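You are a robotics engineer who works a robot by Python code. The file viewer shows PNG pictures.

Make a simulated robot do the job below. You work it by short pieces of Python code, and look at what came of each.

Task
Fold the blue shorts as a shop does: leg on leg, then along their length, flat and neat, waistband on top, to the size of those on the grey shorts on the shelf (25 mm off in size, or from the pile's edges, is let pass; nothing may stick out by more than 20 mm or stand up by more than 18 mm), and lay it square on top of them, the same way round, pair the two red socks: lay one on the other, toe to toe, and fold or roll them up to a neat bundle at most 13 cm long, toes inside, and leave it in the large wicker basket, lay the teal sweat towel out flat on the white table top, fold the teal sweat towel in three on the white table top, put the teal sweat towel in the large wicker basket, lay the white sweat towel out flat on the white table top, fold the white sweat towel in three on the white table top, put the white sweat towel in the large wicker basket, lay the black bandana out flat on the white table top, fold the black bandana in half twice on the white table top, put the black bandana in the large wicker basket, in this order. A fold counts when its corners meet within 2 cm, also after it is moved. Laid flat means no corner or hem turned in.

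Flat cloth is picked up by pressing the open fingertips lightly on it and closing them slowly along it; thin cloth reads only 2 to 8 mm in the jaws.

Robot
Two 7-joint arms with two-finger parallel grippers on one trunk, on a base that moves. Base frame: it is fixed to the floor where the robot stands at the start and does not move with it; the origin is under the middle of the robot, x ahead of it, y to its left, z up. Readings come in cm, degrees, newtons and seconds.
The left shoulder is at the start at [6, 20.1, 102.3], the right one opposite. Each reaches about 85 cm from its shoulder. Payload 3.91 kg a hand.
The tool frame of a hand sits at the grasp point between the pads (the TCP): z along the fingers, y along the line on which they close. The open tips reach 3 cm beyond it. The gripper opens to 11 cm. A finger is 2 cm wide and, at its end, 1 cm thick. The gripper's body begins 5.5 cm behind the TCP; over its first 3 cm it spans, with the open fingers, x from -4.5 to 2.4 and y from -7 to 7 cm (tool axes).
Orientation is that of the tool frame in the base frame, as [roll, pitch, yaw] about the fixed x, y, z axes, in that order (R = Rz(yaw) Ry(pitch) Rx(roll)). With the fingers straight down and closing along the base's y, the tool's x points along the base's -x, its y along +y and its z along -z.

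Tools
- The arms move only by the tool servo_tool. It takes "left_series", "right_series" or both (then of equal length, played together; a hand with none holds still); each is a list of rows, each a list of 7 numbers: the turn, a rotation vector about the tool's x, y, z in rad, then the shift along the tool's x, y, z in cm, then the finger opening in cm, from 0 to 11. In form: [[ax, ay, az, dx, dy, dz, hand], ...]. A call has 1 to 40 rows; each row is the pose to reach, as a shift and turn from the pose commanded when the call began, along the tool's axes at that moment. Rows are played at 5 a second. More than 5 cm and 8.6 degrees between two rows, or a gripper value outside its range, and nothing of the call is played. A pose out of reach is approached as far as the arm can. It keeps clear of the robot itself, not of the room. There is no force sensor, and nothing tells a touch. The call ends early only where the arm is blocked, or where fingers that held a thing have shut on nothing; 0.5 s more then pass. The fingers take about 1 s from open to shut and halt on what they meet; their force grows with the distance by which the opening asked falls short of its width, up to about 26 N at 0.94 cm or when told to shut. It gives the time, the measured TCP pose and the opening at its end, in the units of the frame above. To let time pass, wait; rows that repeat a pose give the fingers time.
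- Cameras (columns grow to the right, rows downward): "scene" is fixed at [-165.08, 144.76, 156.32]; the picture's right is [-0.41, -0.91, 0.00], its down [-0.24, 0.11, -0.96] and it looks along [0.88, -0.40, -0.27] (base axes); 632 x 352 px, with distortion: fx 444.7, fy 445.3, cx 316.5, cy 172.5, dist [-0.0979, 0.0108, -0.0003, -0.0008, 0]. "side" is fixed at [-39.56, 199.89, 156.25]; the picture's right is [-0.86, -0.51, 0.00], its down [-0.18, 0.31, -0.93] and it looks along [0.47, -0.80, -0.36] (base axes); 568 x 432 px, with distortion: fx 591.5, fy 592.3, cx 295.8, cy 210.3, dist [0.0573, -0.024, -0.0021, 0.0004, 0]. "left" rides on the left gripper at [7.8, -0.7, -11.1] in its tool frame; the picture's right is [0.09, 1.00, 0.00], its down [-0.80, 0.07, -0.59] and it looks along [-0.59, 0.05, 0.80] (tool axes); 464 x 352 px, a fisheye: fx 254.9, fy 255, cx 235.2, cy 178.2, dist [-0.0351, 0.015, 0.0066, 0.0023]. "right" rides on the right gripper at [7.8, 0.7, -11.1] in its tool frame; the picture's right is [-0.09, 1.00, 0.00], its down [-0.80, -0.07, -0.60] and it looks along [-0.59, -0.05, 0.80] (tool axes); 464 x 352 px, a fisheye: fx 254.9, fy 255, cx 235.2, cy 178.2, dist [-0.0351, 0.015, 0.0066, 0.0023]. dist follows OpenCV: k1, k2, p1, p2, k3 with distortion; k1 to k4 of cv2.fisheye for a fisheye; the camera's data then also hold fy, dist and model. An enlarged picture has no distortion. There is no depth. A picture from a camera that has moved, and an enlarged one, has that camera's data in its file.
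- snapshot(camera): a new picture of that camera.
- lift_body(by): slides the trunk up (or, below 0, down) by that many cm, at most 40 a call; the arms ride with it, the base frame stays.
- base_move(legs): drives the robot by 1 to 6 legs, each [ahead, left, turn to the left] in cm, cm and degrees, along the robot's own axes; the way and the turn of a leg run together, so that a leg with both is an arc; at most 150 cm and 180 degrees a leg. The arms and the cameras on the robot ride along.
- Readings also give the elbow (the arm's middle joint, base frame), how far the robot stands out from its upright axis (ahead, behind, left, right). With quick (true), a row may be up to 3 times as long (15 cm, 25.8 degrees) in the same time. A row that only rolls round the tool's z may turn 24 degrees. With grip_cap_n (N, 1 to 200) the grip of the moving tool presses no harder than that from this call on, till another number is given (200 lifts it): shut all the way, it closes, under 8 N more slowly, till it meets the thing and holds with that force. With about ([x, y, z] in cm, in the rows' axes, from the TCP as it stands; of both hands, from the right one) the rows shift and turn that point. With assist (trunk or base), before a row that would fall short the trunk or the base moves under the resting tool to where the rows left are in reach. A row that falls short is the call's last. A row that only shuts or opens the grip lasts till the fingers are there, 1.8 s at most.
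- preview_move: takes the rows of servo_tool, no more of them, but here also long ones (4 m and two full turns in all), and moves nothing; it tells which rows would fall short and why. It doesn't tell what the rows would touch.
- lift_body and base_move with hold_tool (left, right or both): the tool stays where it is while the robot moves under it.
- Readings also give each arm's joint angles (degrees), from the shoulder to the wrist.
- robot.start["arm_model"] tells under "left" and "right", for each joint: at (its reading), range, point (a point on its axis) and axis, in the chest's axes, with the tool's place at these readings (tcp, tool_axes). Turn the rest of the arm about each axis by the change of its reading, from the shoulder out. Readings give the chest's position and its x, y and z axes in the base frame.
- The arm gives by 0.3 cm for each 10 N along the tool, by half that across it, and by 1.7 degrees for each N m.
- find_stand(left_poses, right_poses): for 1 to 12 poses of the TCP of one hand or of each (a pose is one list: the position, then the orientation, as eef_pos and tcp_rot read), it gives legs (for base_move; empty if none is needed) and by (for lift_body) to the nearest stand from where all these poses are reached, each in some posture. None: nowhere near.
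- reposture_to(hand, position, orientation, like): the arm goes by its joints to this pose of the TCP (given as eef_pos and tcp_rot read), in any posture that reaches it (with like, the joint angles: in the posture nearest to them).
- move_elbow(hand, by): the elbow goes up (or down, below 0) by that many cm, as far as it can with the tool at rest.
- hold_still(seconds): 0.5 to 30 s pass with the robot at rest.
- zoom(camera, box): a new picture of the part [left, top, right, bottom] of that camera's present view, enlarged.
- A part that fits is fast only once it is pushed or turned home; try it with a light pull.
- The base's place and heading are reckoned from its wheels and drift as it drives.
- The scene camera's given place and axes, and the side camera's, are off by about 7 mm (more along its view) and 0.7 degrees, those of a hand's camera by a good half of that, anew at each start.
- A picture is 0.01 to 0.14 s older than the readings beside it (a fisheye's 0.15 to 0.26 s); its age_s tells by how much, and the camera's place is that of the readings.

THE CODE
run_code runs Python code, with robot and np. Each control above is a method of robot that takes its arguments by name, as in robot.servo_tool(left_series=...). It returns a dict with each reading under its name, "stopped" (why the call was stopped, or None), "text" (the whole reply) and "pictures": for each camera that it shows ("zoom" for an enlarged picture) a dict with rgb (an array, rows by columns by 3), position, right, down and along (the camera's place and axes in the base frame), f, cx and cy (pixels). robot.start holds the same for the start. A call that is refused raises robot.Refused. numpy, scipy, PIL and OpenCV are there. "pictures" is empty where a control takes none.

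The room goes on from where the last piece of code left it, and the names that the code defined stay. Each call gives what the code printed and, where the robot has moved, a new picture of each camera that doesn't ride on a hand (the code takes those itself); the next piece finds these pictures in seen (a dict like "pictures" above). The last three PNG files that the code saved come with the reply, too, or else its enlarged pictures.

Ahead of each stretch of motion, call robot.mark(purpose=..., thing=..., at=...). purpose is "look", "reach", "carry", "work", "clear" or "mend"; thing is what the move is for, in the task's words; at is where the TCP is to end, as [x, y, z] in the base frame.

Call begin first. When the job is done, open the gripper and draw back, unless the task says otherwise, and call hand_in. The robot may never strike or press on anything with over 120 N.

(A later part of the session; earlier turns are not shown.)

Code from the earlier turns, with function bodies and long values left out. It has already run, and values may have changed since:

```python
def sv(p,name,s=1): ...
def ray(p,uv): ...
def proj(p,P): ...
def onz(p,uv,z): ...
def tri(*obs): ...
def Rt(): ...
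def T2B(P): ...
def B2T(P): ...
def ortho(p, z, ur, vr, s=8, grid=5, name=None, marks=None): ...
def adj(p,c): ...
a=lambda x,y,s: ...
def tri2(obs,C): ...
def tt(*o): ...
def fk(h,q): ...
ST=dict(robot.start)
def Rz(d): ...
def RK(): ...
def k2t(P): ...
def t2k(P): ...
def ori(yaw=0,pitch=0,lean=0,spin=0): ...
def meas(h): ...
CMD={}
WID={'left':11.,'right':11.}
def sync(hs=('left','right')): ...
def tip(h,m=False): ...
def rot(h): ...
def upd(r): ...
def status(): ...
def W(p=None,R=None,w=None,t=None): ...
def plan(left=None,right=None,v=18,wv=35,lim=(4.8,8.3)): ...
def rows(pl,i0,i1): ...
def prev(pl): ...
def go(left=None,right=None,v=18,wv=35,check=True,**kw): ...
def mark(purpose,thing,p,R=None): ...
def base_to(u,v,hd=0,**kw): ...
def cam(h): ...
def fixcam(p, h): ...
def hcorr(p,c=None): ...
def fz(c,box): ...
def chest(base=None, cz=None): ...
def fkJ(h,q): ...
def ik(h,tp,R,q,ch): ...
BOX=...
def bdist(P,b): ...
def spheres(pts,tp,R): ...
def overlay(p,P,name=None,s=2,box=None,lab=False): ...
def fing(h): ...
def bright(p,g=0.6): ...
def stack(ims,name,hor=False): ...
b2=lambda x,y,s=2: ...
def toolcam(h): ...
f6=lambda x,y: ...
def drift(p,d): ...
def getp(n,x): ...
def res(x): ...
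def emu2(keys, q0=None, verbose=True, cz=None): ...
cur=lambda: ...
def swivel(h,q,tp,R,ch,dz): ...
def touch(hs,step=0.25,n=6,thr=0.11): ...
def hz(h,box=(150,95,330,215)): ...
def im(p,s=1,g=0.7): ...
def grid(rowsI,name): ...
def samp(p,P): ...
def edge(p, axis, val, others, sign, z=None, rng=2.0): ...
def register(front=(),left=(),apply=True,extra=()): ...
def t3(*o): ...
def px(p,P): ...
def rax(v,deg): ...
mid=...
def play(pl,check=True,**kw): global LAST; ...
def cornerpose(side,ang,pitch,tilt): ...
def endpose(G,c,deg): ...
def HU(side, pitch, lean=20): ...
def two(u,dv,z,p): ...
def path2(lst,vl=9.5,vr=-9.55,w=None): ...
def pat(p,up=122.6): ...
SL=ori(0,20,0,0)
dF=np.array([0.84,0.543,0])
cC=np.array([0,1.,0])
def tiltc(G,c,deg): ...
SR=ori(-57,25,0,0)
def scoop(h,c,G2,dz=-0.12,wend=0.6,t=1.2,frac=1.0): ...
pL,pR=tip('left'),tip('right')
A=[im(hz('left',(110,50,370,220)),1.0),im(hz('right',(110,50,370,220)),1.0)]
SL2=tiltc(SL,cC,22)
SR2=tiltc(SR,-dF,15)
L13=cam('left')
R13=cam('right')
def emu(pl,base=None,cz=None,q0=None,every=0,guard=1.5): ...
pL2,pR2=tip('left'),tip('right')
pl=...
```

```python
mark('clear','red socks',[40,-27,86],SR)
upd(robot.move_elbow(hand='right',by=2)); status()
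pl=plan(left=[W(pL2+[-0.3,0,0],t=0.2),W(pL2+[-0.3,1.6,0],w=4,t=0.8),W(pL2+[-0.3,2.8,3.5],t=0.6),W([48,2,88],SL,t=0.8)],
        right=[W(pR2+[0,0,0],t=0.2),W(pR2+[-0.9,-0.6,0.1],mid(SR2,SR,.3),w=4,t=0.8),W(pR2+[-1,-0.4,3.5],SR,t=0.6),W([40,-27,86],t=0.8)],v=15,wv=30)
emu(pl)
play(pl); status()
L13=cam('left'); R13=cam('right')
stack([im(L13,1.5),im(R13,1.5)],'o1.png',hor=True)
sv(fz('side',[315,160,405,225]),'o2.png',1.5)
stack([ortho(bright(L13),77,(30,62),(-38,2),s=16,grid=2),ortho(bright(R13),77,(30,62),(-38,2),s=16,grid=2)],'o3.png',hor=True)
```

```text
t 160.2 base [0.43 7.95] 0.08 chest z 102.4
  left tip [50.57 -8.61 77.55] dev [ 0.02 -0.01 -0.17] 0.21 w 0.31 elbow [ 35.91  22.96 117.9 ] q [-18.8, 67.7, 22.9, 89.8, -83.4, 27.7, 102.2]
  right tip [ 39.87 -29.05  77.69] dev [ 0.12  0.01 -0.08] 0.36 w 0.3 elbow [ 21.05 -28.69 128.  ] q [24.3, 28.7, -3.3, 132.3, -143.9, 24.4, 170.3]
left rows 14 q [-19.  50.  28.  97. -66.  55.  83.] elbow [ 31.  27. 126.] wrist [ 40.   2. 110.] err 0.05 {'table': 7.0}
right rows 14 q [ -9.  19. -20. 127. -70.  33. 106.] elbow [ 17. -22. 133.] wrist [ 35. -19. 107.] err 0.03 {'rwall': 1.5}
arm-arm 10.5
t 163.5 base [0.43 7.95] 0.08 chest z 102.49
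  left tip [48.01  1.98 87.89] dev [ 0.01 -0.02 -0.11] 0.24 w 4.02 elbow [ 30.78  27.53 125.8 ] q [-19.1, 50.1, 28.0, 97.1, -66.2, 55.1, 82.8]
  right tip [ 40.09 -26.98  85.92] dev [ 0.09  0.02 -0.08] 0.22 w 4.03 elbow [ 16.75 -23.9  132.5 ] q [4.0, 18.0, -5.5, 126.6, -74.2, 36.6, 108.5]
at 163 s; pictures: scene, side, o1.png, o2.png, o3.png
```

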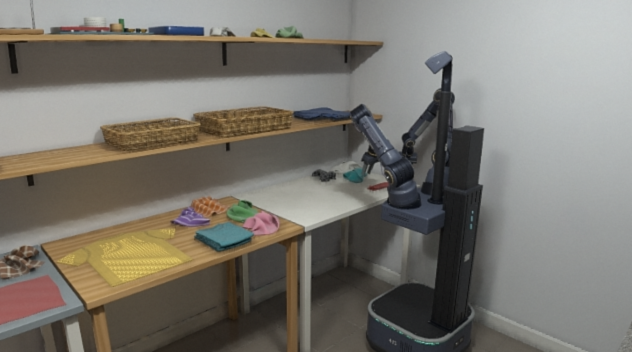

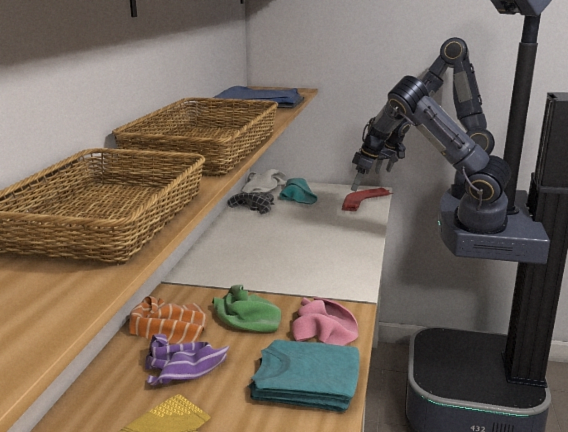

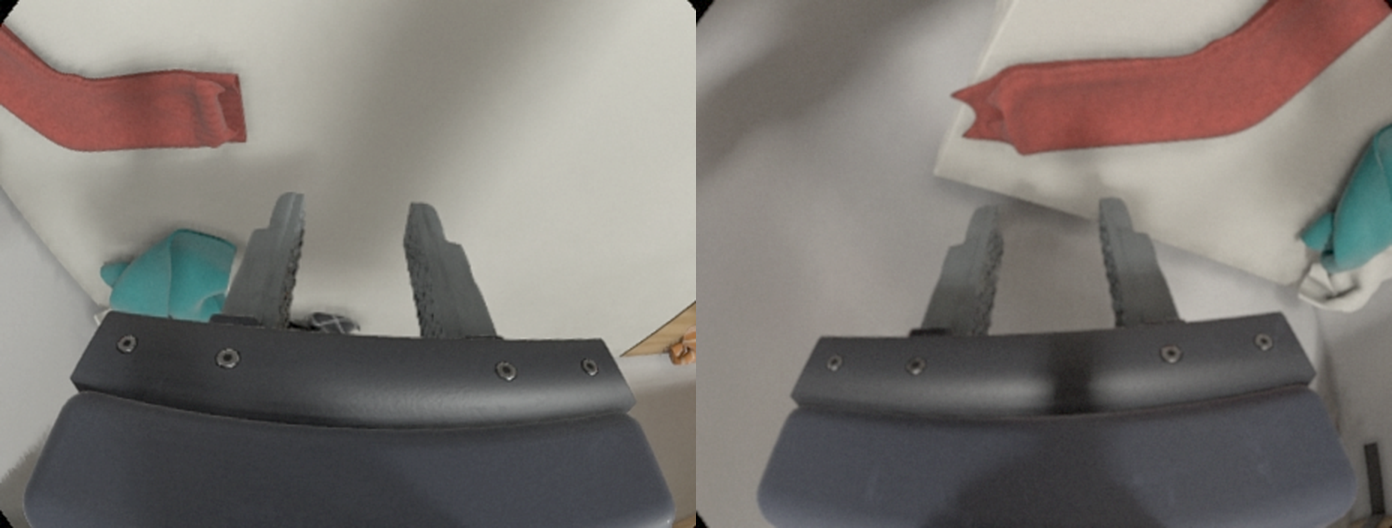

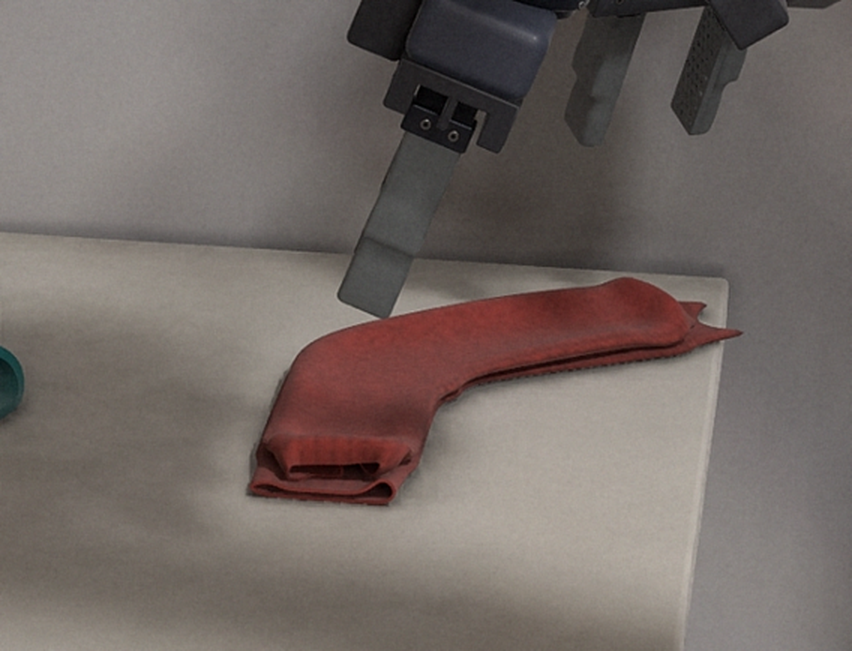

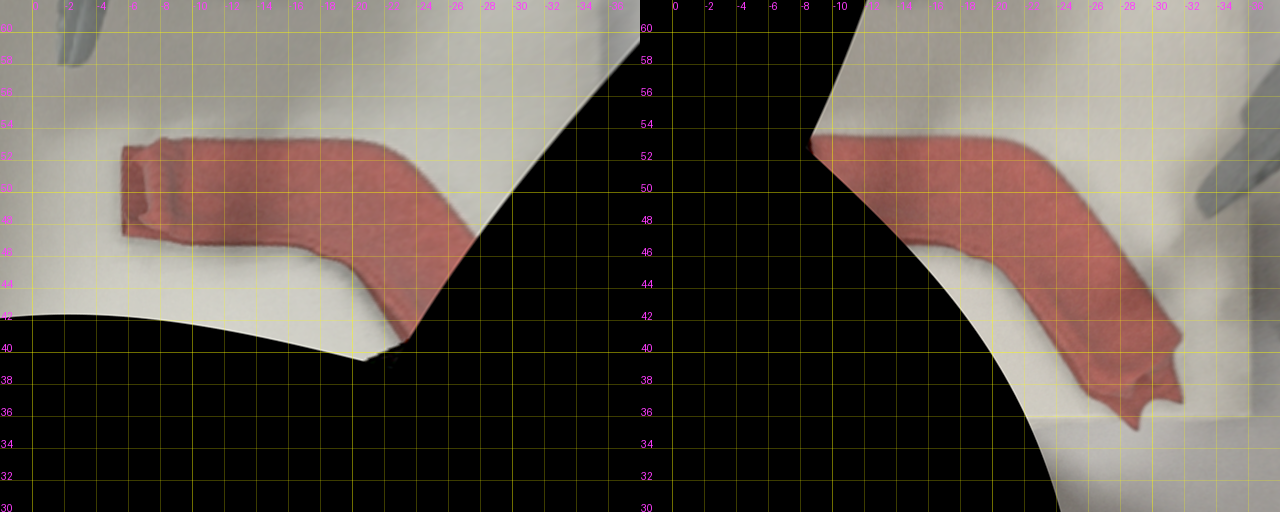

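```python
A=im(hz('right',(160,25,260,125)),1.3); B=im(hz('left',(100,25,190,115)),1.3)
stack([A,B],'o1.png',hor=True)
sv(fz('side',[355,175,400,210]),'o2.png',1.5)
```

```text
at 163 s; pictures: o1.png, o2.png
```

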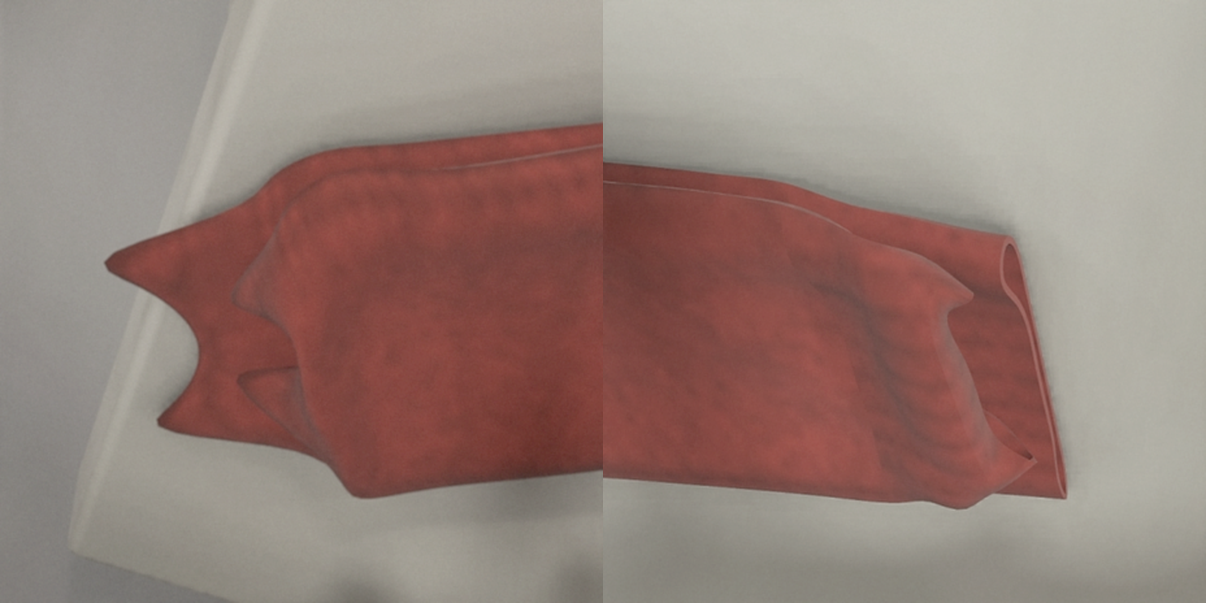

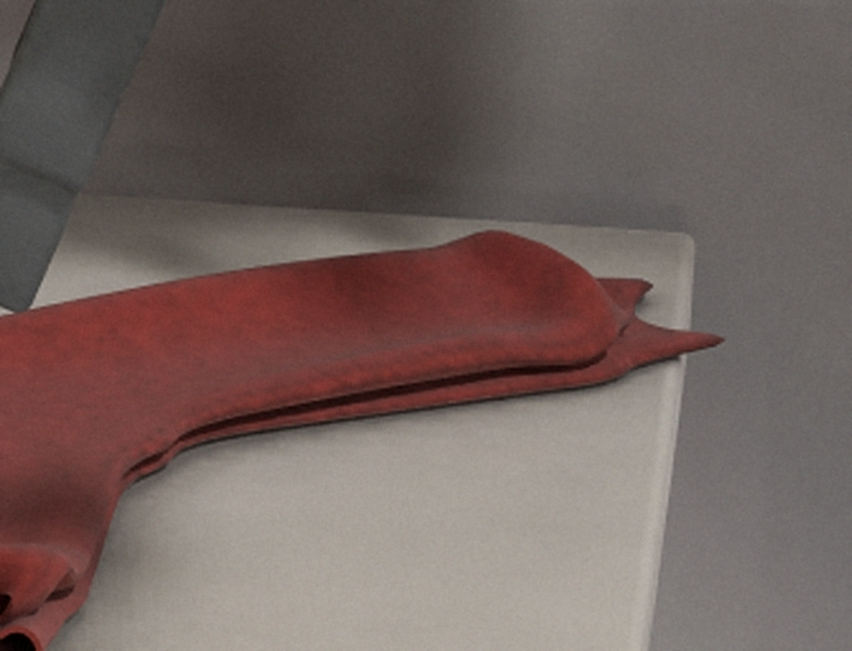

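```python
dF=np.array([0.82,0.57,0]); SR=ori(-55,22,0,0); eF=np.array([0.57,-0.82,0])
cen=np.array([36.7,-30.55,0])+2.7*dF+0.75*eF
print(cen)
pl=plan(right=[W(cen+[0,0,80],tiltc(SR,-dF,4.5),5.2),W(cen+[0,0,77.0],t=0.6)],left=[W([48,12,89],SL),W([47,17,90])],v=12)
emu(pl)
kF=np.array([0.54,0.84,0]); SRd=tiltc(ori(-33,22,0,0),kF,55)
_=emu2([([0.43,7.95,0],dict(right=(cen+[0,0,77],SR),left=([47,17,90],SL))),([0.43,7.95,0],dict(right=([43,-26,83],mid(SR,SRd,.5)),left=([47,17,90],SL))),([0.43,7.95,0],dict(right=([47.4,-21.1,78.8],SRd),left=([47,17,90],SL)))])
mark('reach','red socks',cen+[0,0,76.7],SR)
play(pl)
touch(['right'],step=0.2,n=3,thr=0.1); status()
im(hz('right',(110,50,370,220)),1.3).save('o1.png')
```

```text
[ 39.34 -29.63   0.  ]
left rows 10 q [  1.  31.  29. 114. -63.  46.  69.] elbow [ 24.  38. 130.] wrist [ 39.  17. 112.] err 0.05 {}
right rows 10 q [  15.   31.  -10.  127. -112.   22.  138.] elbow [ 23. -27. 128.] wrist [ 33. -23.  99.] err 0.05 {'rwall': 3.8}
arm-arm 11.9
  [0.43, 7.95, 0] aa 16.1 err 0.0 {'rwall': 5.2} [ 27. -20. 128.] [ 24.  38. 130.] [ -5.  39.  -6. 111. -69.  59.  94.] [  1.  31.  29. 113. -63.  46.  69.]
  [0.43, 7.95, 0] aa 8.0 err 0.0 {'table': 2.3} [ 36. -10. 118.] [ 24.  38. 130.] [-13.  66.  -7.  90. -68.  81.  82.] [  1.  31.  29. 113. -63.  46.  69.]
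right cmd z 76.8 dev [-0.   -0.1  -0.05]
right cmd z 76.6 dev [ 0.01 -0.06 -0.  ]
right cmd z 76.4 dev [ 0.02 -0.05  0.19]
t 168.0 base [0.43 7.95] 0.08 chest z 102.49
  left tip [47.   17.05 89.93] dev [ 0.    0.05 -0.07] 0.21 w 4.02 elbow [ 23.92  38.39 129.4 ] q [1.5, 31.5, 30.2, 113.6, -63.6, 46.6, 69.0]
  right tip [ 39.36 -29.67  76.59] dev [ 0.02 -0.05  0.19] 0.34 w 5.03 elbow [ 23.23 -26.83 127.8 ] q [16.7, 31.5, -8.6, 127.1, -113.8, 22.2, 140.1]
at 168 s; pictures: scene, side, o1.png
```

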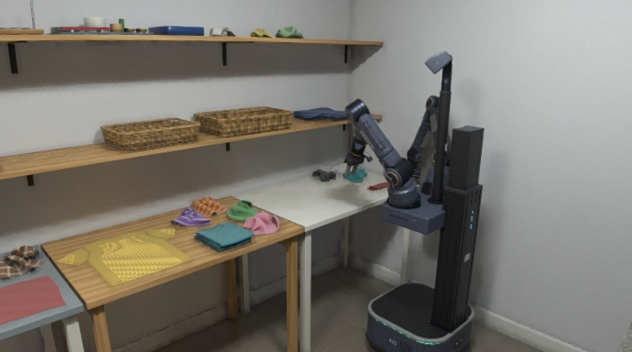

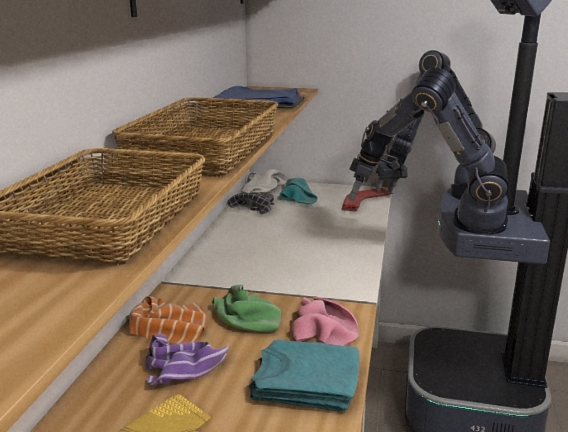

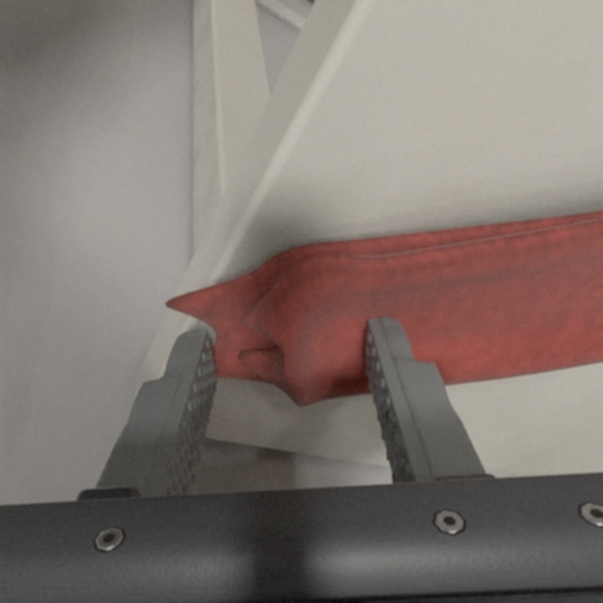

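```python
mark('work','red socks',[47.4,-21.1,78.8],SRd)
go(right=scoop('right',-dF,tiltc(SR,-dF,10),dz=0.03,wend=0.9,t=1.4)); status()
A=im(hz('right',(110,50,370,220)),1.1)
pR=tip('right')
if ST['right_width']>0.25:
    pl=plan(right=[W(pR+[0.3,0.3,2],SR),W([43.3,-26.3,81.6],mid(SR,SRd,.45))],v=6,wv=25); emu(pl); play(pl); status()
stack([A,im(hz('right',(110,50,370,220)),1.1)],'o1.png',hor=True)
sv(fz('side',[325,165,405,220]),'o2.png',1.5)
```

```text
t 171.2 base [0.43 7.95] 0.08 chest z 102.48
  left tip [47.01 17.05 89.92] dev [ 0.01  0.05 -0.08] 0.21 w 4.02 elbow [ 23.92  38.39 129.4 ] q [1.5, 31.5, 30.2, 113.6, -63.6, 46.6, 69.0]
  right tip [ 41.2  -28.4   76.61] dev [0.1 0.  0.1] 0.34 w 0.56 elbow [ 22.74 -28.46 127.2 ] q [22.4, 31.7, -2.2, 127.0, -124.3, 21.9, 150.2]
right rows 10 q [ -4.  40.  -7. 112. -70.  54.  96.] elbow [ 28. -20. 127.] wrist [ 43. -13. 101.] err 0.04 {'table': 7.9, 'rwall': 3.1}
arm-arm 17.0
t 174.0 base [0.43 7.95] 0.08 chest z 102.43
  left tip [47.02 17.07 89.91] dev [ 0.02  0.07 -0.09] 0.21 w 4.02 elbow [ 23.92  38.39 129.4 ] q [1.5, 31.4, 30.3, 113.7, -63.5, 46.7, 68.9]
  right tip [ 43.29 -26.3   81.59] dev [-0.01  0.   -0.01] 0.29 w 0.53 elbow [ 27.66 -19.19 127.7 ] q [-5.5, 39.5, -9.2, 112.1, -69.9, 53.4, 95.9]
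at 174 s; pictures: scene, side, o1.png, o2.png
```

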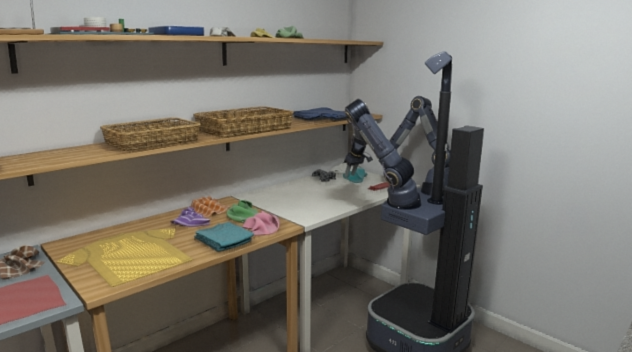

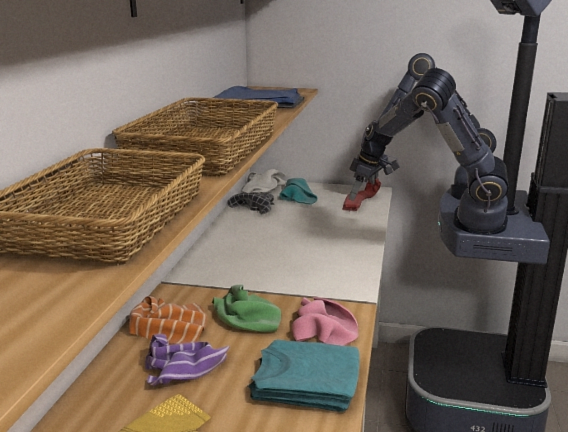

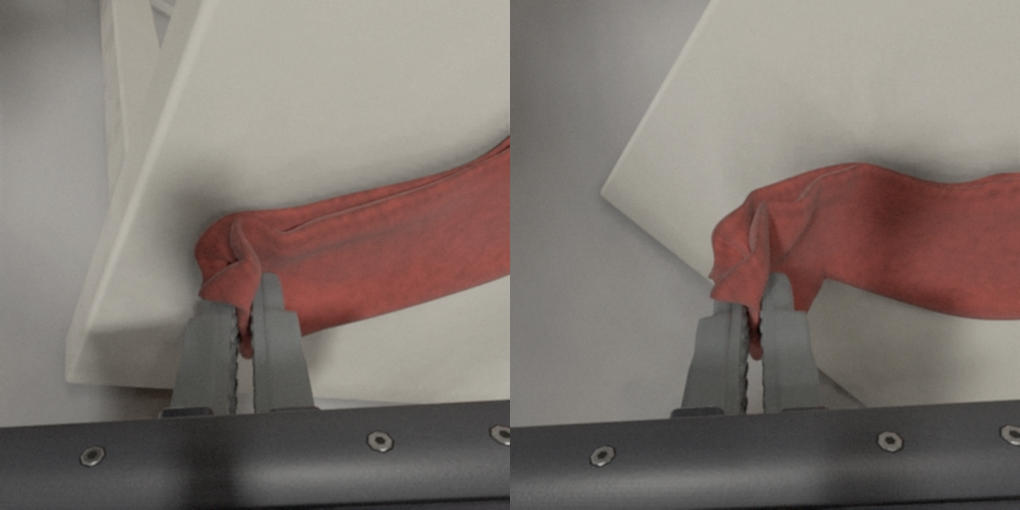

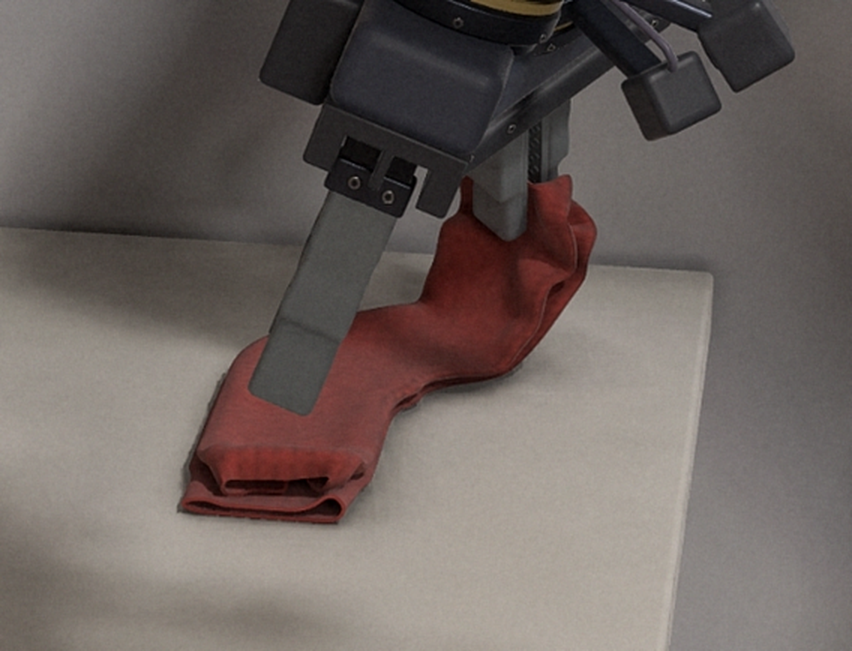

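```python
SRd=tiltc(ori(-33,20,0,0),kF,48)
pl=plan(right=[W([46,-23,81.3],mid(SR,SRd,.8)),W([47.9,-20.4,78.9],SRd)],v=5,wv=25); emu(pl); play(pl); status()
R14=cam('right'); L14=cam('left')
stack([im(R14,1.5),im(L14,1.5)],'o1.png',hor=True)
sv(fz('side',[325,165,405,220]),'o2.png',1.5)
```

```text
right rows 11 q [-13.  62.  -7.  91. -64.  75.  81.] elbow [ 35. -11. 120.] wrist [50. -2. 94.] err 0.05 {'table': 3.8}
arm-arm 8.3
t 176.7 base [0.43 7.95] 0.08 chest z 102.43
  left tip [47.01 17.09 89.91] dev [ 0.01  0.09 -0.09] 0.21 w 4.02 elbow [ 23.92  38.39 129.4 ] q [1.5, 31.3, 30.3, 113.7, -63.5, 46.7, 69.0]
  right tip [ 47.94 -20.45  78.88] dev [ 0.04 -0.05 -0.02] 0.29 w 0.5 elbow [ 35.23 -11.12 119.9 ] q [-13.7, 61.8, -7.5, 91.3, -64.4, 74.6, 81.1]
at 177 s; pictures: scene, side, o1.png, o2.png
```

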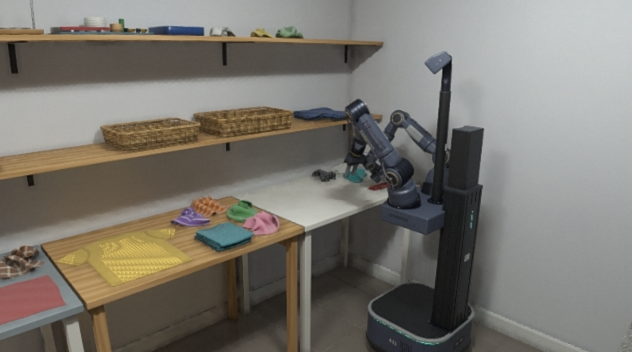

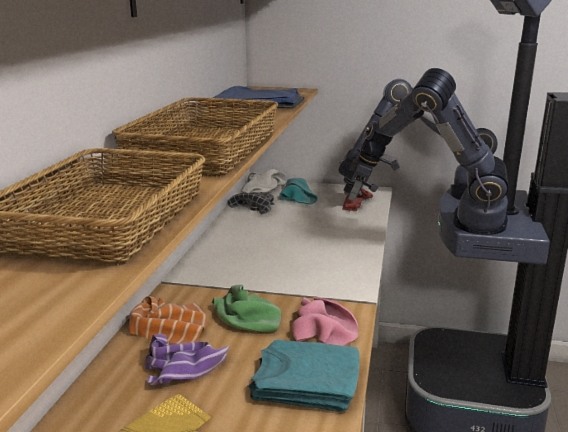

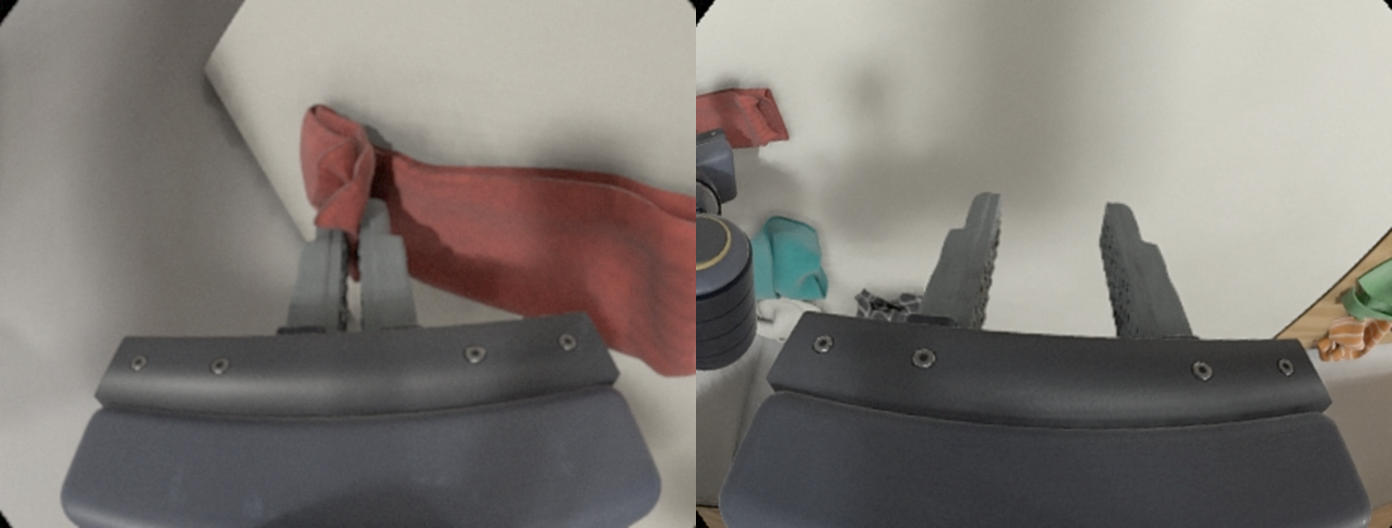

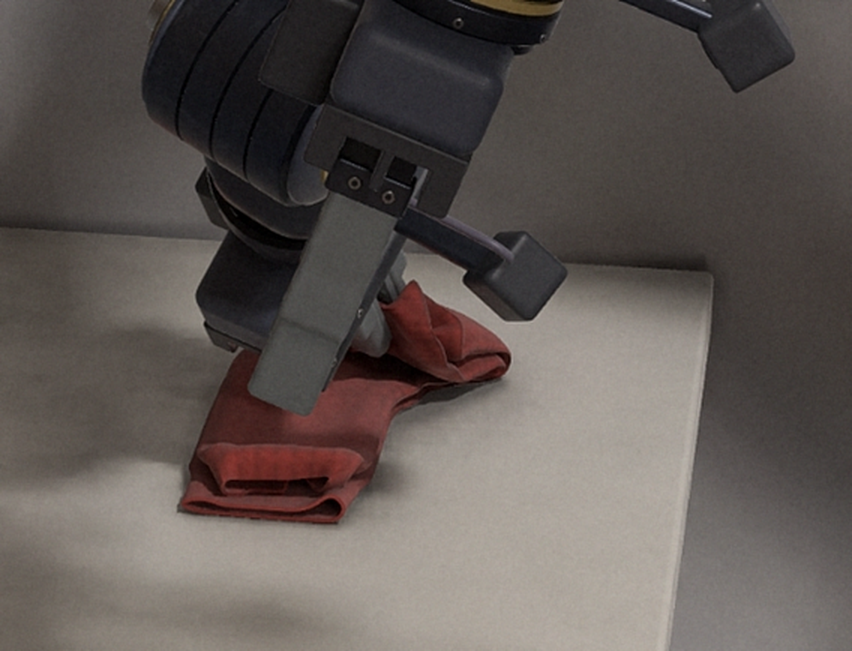

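```python
Zs=fz('side',[325,165,405,220]); print(t3((Zs,b2(510,358,1.5)),(R14,b2(316,106,1.5))))
p=tip('right')
pl=plan(right=[W(p+1.5*kF+[0.2,0,-0.3],t=0.6),W(p+1.5*kF+[0.2,0,0.3]-0.3*kF,w=2.6,t=0.7),W(p+4*kF+[0,0,2.5],t=0.6),W([46,-21,85],tiltc(ori(-33,20,0,0),kF,10),w=1,t=1.0)],v=8,wv=35); emu(pl); play(pl); status()
R14=cam('right'); L14=cam('left')
stack([im(R14,1.5),ortho(bright(R14),77.5,(34,62),(-34,0),s=19,grid=2)],'o1.png',hor=True)
Zs=fz('side',[325,165,405,220]); sv(Zs,'o2.png',1.5)
```

```text
(array([ 43.07, -22.82,  76.59]), [0.05, 0.05])
right rows 17 q [ -2.  29.  -1. 115. -64.  43.  81.] elbow [ 23. -22. 130.] wrist [ 41. -13. 107.] err 0.04 {'table': 3.5}
arm-arm 5.8
t 180.6 base [0.43 7.95] 0.08 chest z 102.5
  left tip [47.03 17.06 89.91] dev [ 0.03  0.06 -0.09] 0.27 w 4.02 elbow [ 23.92  38.39 129.4 ] q [1.5, 31.5, 30.2, 113.6, -63.6, 46.6, 69.0]
  right tip [ 46.07 -21.02  84.97] dev [ 0.07 -0.02 -0.03] 0.38 w 0.97 elbow [ 22.73 -21.85 130.4 ] q [-1.8, 29.2, -1.3, 114.6, -64.5, 43.3, 81.4]
at 181 s; pictures: scene, side, o1.png, o2.png
```

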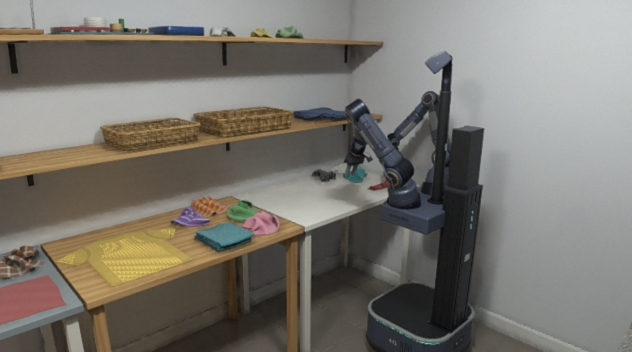

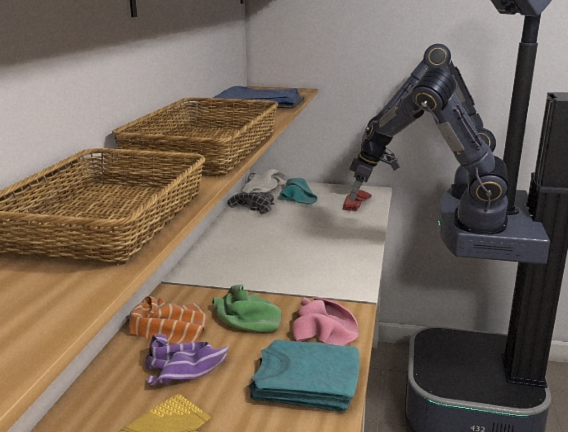

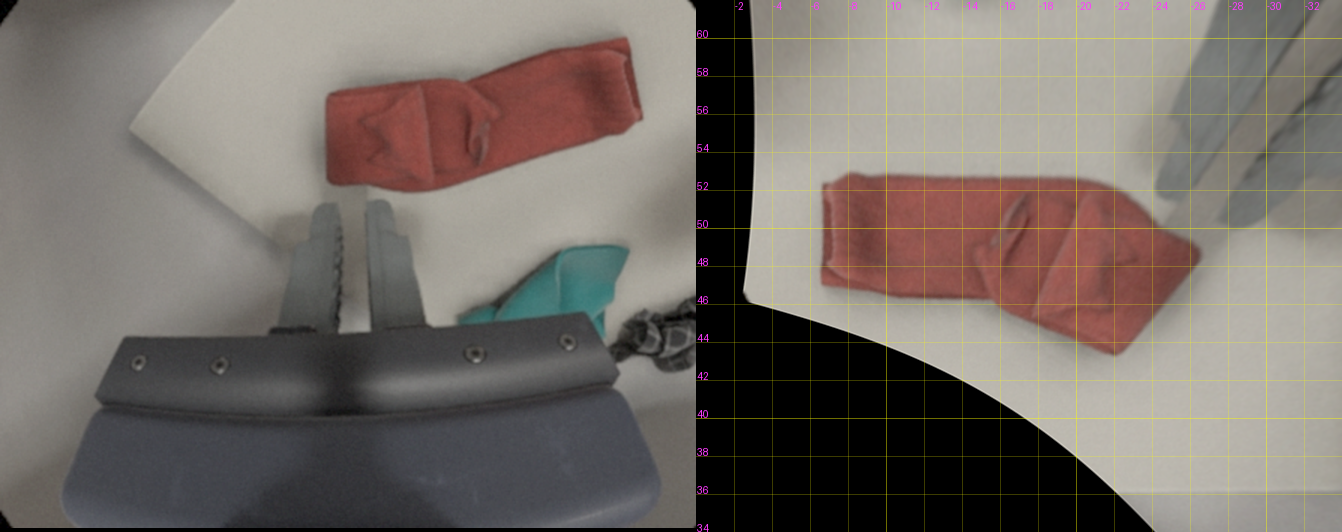

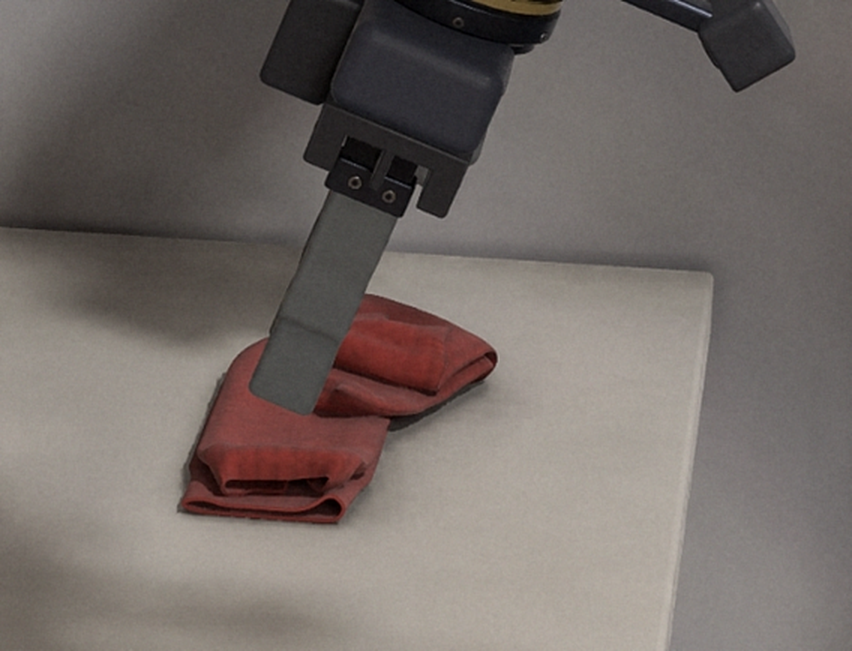

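```python
RZ=hz('right',(205,35,345,140)); im(RZ,2).save('o1.png')
ortho(bright(RZ),77.6,(41,55),(-29,-11),s=50,grid=1,name='o2.png')
```

```text
at 181 s; pictures: o1.png, o2.png
```

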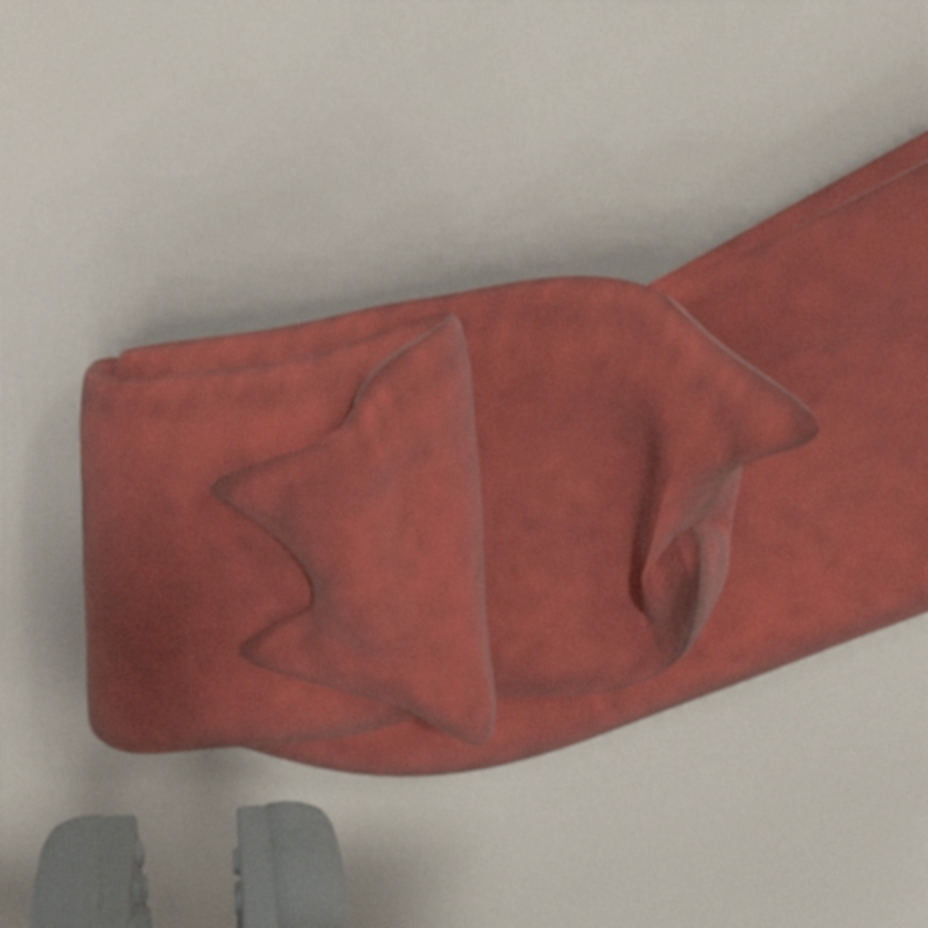

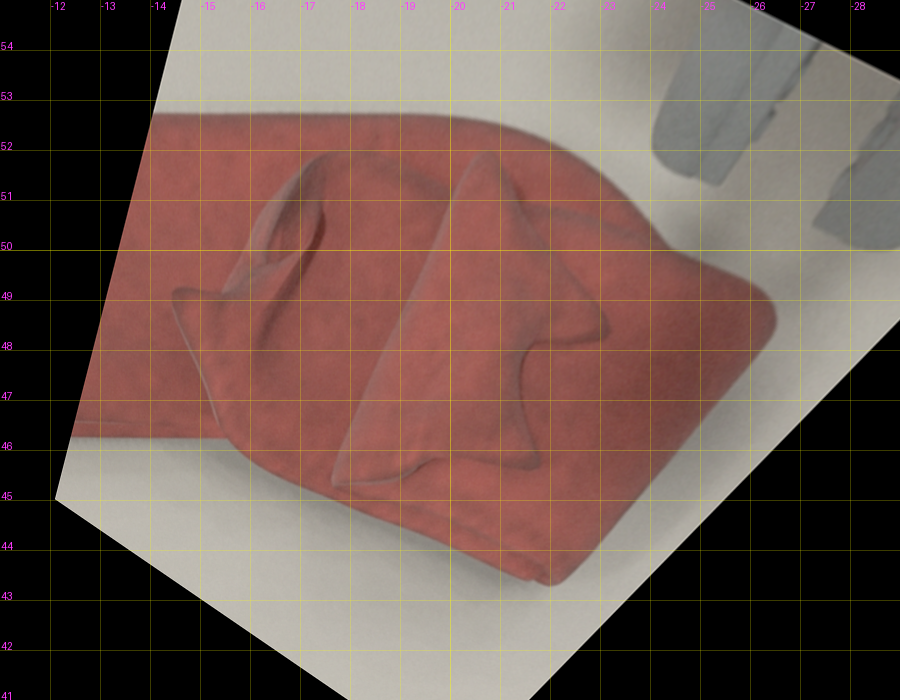

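```python
k2v=np.array([0.4,0.917,0]); SS=tiltc(ori(-23.5,8,0,0),-k2v,2)
p=np.array([47.15,-22.95,0])
mark('mend','red socks',p+3.5*k2v+[0,0,77.2],SS)
pl=plan(right=[W(p+[0,0,80],SS,0),W(p+[0,0,77.35],t=0.7)],v=10); emu(pl); play(pl)
touch(['right'],step=0.18,n=4,thr=0.06)
A=im(hz('right',(150,70,380,220)),1.1)
z0=tip('right')[2]
pl=plan(right=[W(p+0.2*k2v+[0,0,z0+.02],w=0.9,t=0.4),W(p+3.6*k2v+[0,0,z0+0.13],w=7.3,t=1.8),W(t=0.2)]); play(pl); status()
stack([A,im(hz('right',(110,50,380,220)),1.1)],'o1.png',hor=True)
```

```text
right rows 9 q [ 21.  37.   7. 107. -48.  31.  48.] elbow [ 26. -28. 125.] wrist [ 44. -22. 101.] err 0.02 {'rwall': 2.1}
arm-arm 19.2
right cmd z 77.17 dev [ 0.01 -0.09  0.  ]
right cmd z 76.99 dev [ 0.01 -0.06  0.01]
right cmd z 76.81 dev [-0.   -0.08  0.07]
t 187.2 base [0.43 7.95] 0.08 chest z 102.5
  left tip [47.02 17.05 89.92] dev [ 0.02  0.05 -0.08] 0.21 w 4.02 elbow [ 23.92  38.39 129.5 ] q [1.5, 31.4, 30.2, 113.7, -63.6, 46.6, 69.0]
  right tip [ 48.57 -19.74  76.93] dev [-0.02 -0.09 -0.01] 0.18 w 7.3 elbow [ 27.27 -26.3  124.9 ] q [14.9, 40.0, 5.6, 105.3, -48.2, 31.1, 52.5]
at 187 s; pictures: scene, side, o1.png
```

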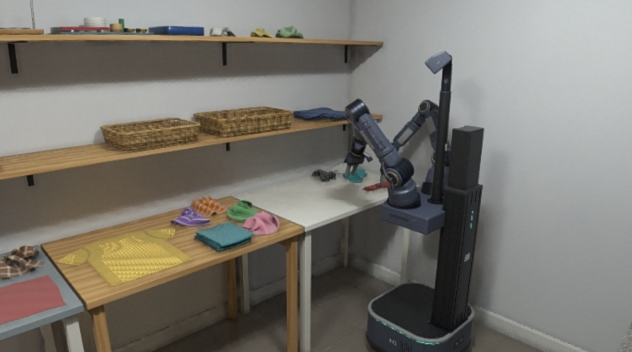

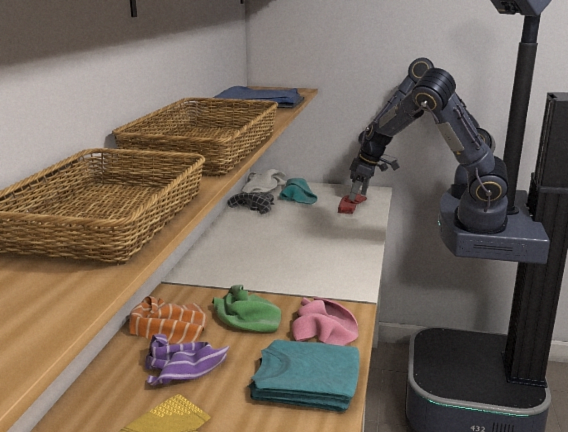

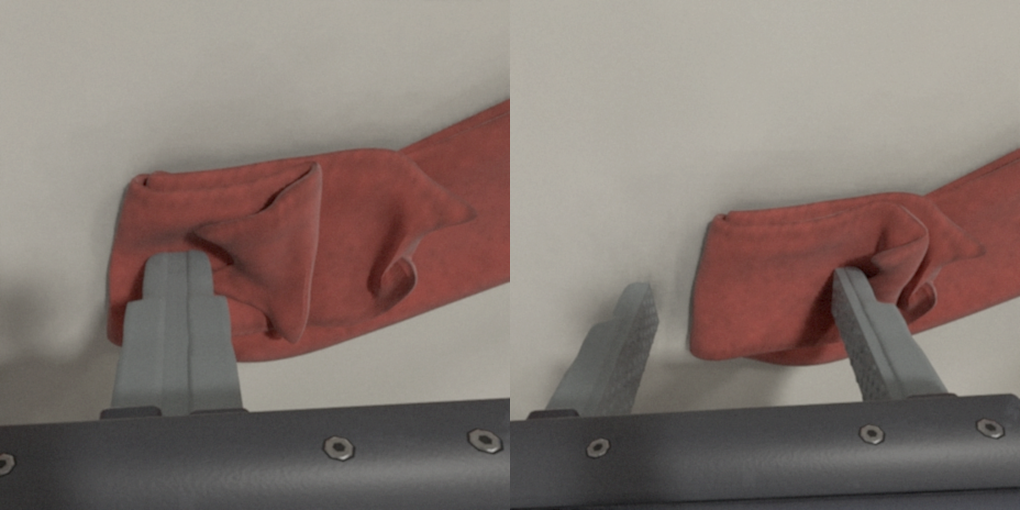

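```python
p=tip('right')
pl=plan(right=[W(p+0.7*k2v+[0,0,0.6],t=0.4),W(p+2.2*k2v+[0,0,1.1],t=0.5),W(p+3*k2v+[0,0,5],w=5,t=0.8)],v=10); emu(pl); play(pl); status()
RZ=hz('right',(150,30,350,180)); im(RZ,1.6).save('o1.png')
ortho(bright(RZ),77.6,(42,58),(-26,-4),s=40,grid=1,name='o2.png')
```

```text
right rows 11 q [ 11.  36.   9. 103. -44.  39.  52.] elbow [ 26. -25. 127.] wrist [ 46. -16. 105.] err 0.02 {'rwall': 4.2}
arm-arm 20.7
t 190.0 base [0.43 7.95] 0.08 chest z 102.42
  left tip [47.03 17.04 89.91] dev [ 0.03  0.04 -0.09] 0.21 w 4.02 elbow [ 23.92  38.39 129.4 ] q [1.5, 31.4, 30.3, 113.6, -63.5, 46.7, 68.9]
  right tip [ 49.8  -17.01  81.9 ] dev [ 0.01 -0.11 -0.04] 0.14 w 4.91 elbow [ 25.56 -25.45 126.8 ] q [11.8, 35.7, 10.0, 103.5, -44.3, 39.5, 52.6]
at 190 s; pictures: scene, side, o1.png, o2.png
```

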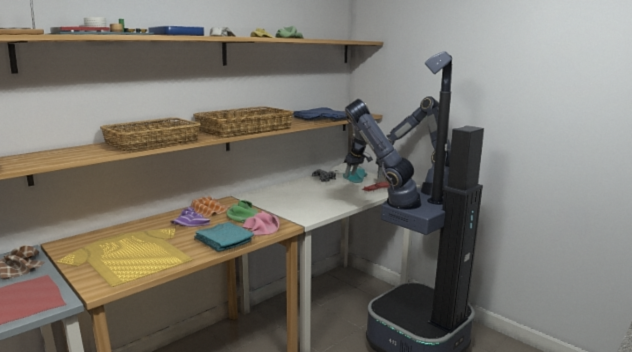

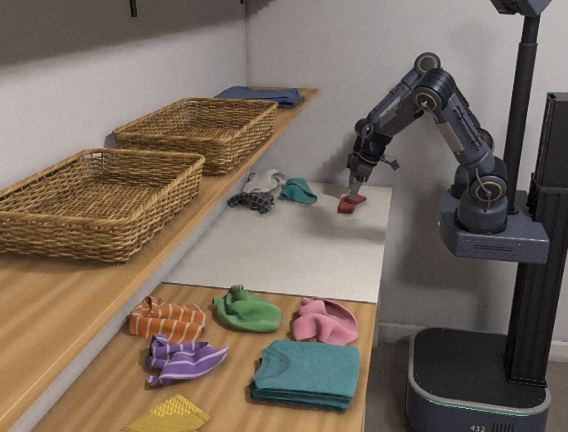

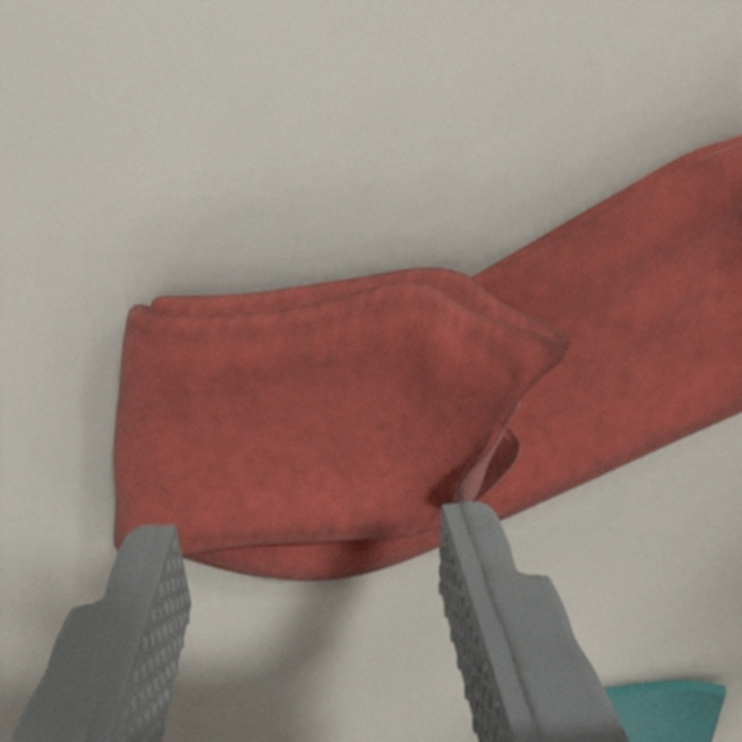

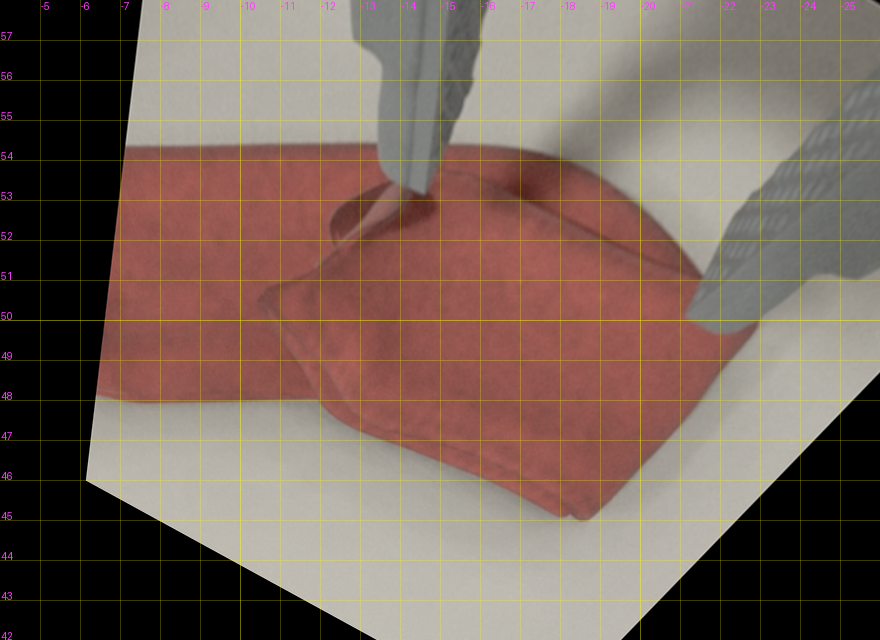

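```python
SC=ori(0,18,0,0)
pl=plan(right=[W([51.0,-8,82.5],SC,3.5),W([51.6,-4.3,80],tiltc(SC,cC,5))],left=[W([46,27,91]),W([45,36,92])],v=14); emu(pl)
mark('reach','red socks',[51.6,-4.3,76.7],SC)
play(pl); status()
RZ=hz('right',(110,20,370,220))
stack([im(RZ,1.4),ortho(bright(RZ),76.8,(44,58),(-16,2),s=40,grid=1)],'o1.png',hor=True)
```

```text
left rows 9 q [ 36.  13.  32. 118. -43.  36.  23.] elbow [ 12.  43. 132.] wrist [ 37.  36. 114.] err 0.02 {}
right rows 9 q [-11.  45.   4. 106. -66.  34.  68.] elbow [ 30. -16. 126.] wrist [ 44.  -2. 102.] err 0.04 {'rwall': 5.5}
arm-arm 20.5
t 192.9 base [0.43 7.95] 0.08 chest z 102.46
  left tip [45.02 35.93 91.85] dev [ 0.02 -0.07 -0.15] 0.21 w 4.02 elbow [ 12.38  43.2  132.1 ] q [33.5, 12.5, 30.4, 118.0, -42.3, 35.8, 23.0]
  right tip [51.66 -4.29 79.95] dev [ 0.06  0.01 -0.05] 0.18 w 3.5 elbow [ 30.02 -16.55 126.2 ] q [-9.7, 45.3, 5.0, 106.0, -67.1, 33.8, 67.8]
at 193 s; pictures: scene, side, o1.png
```

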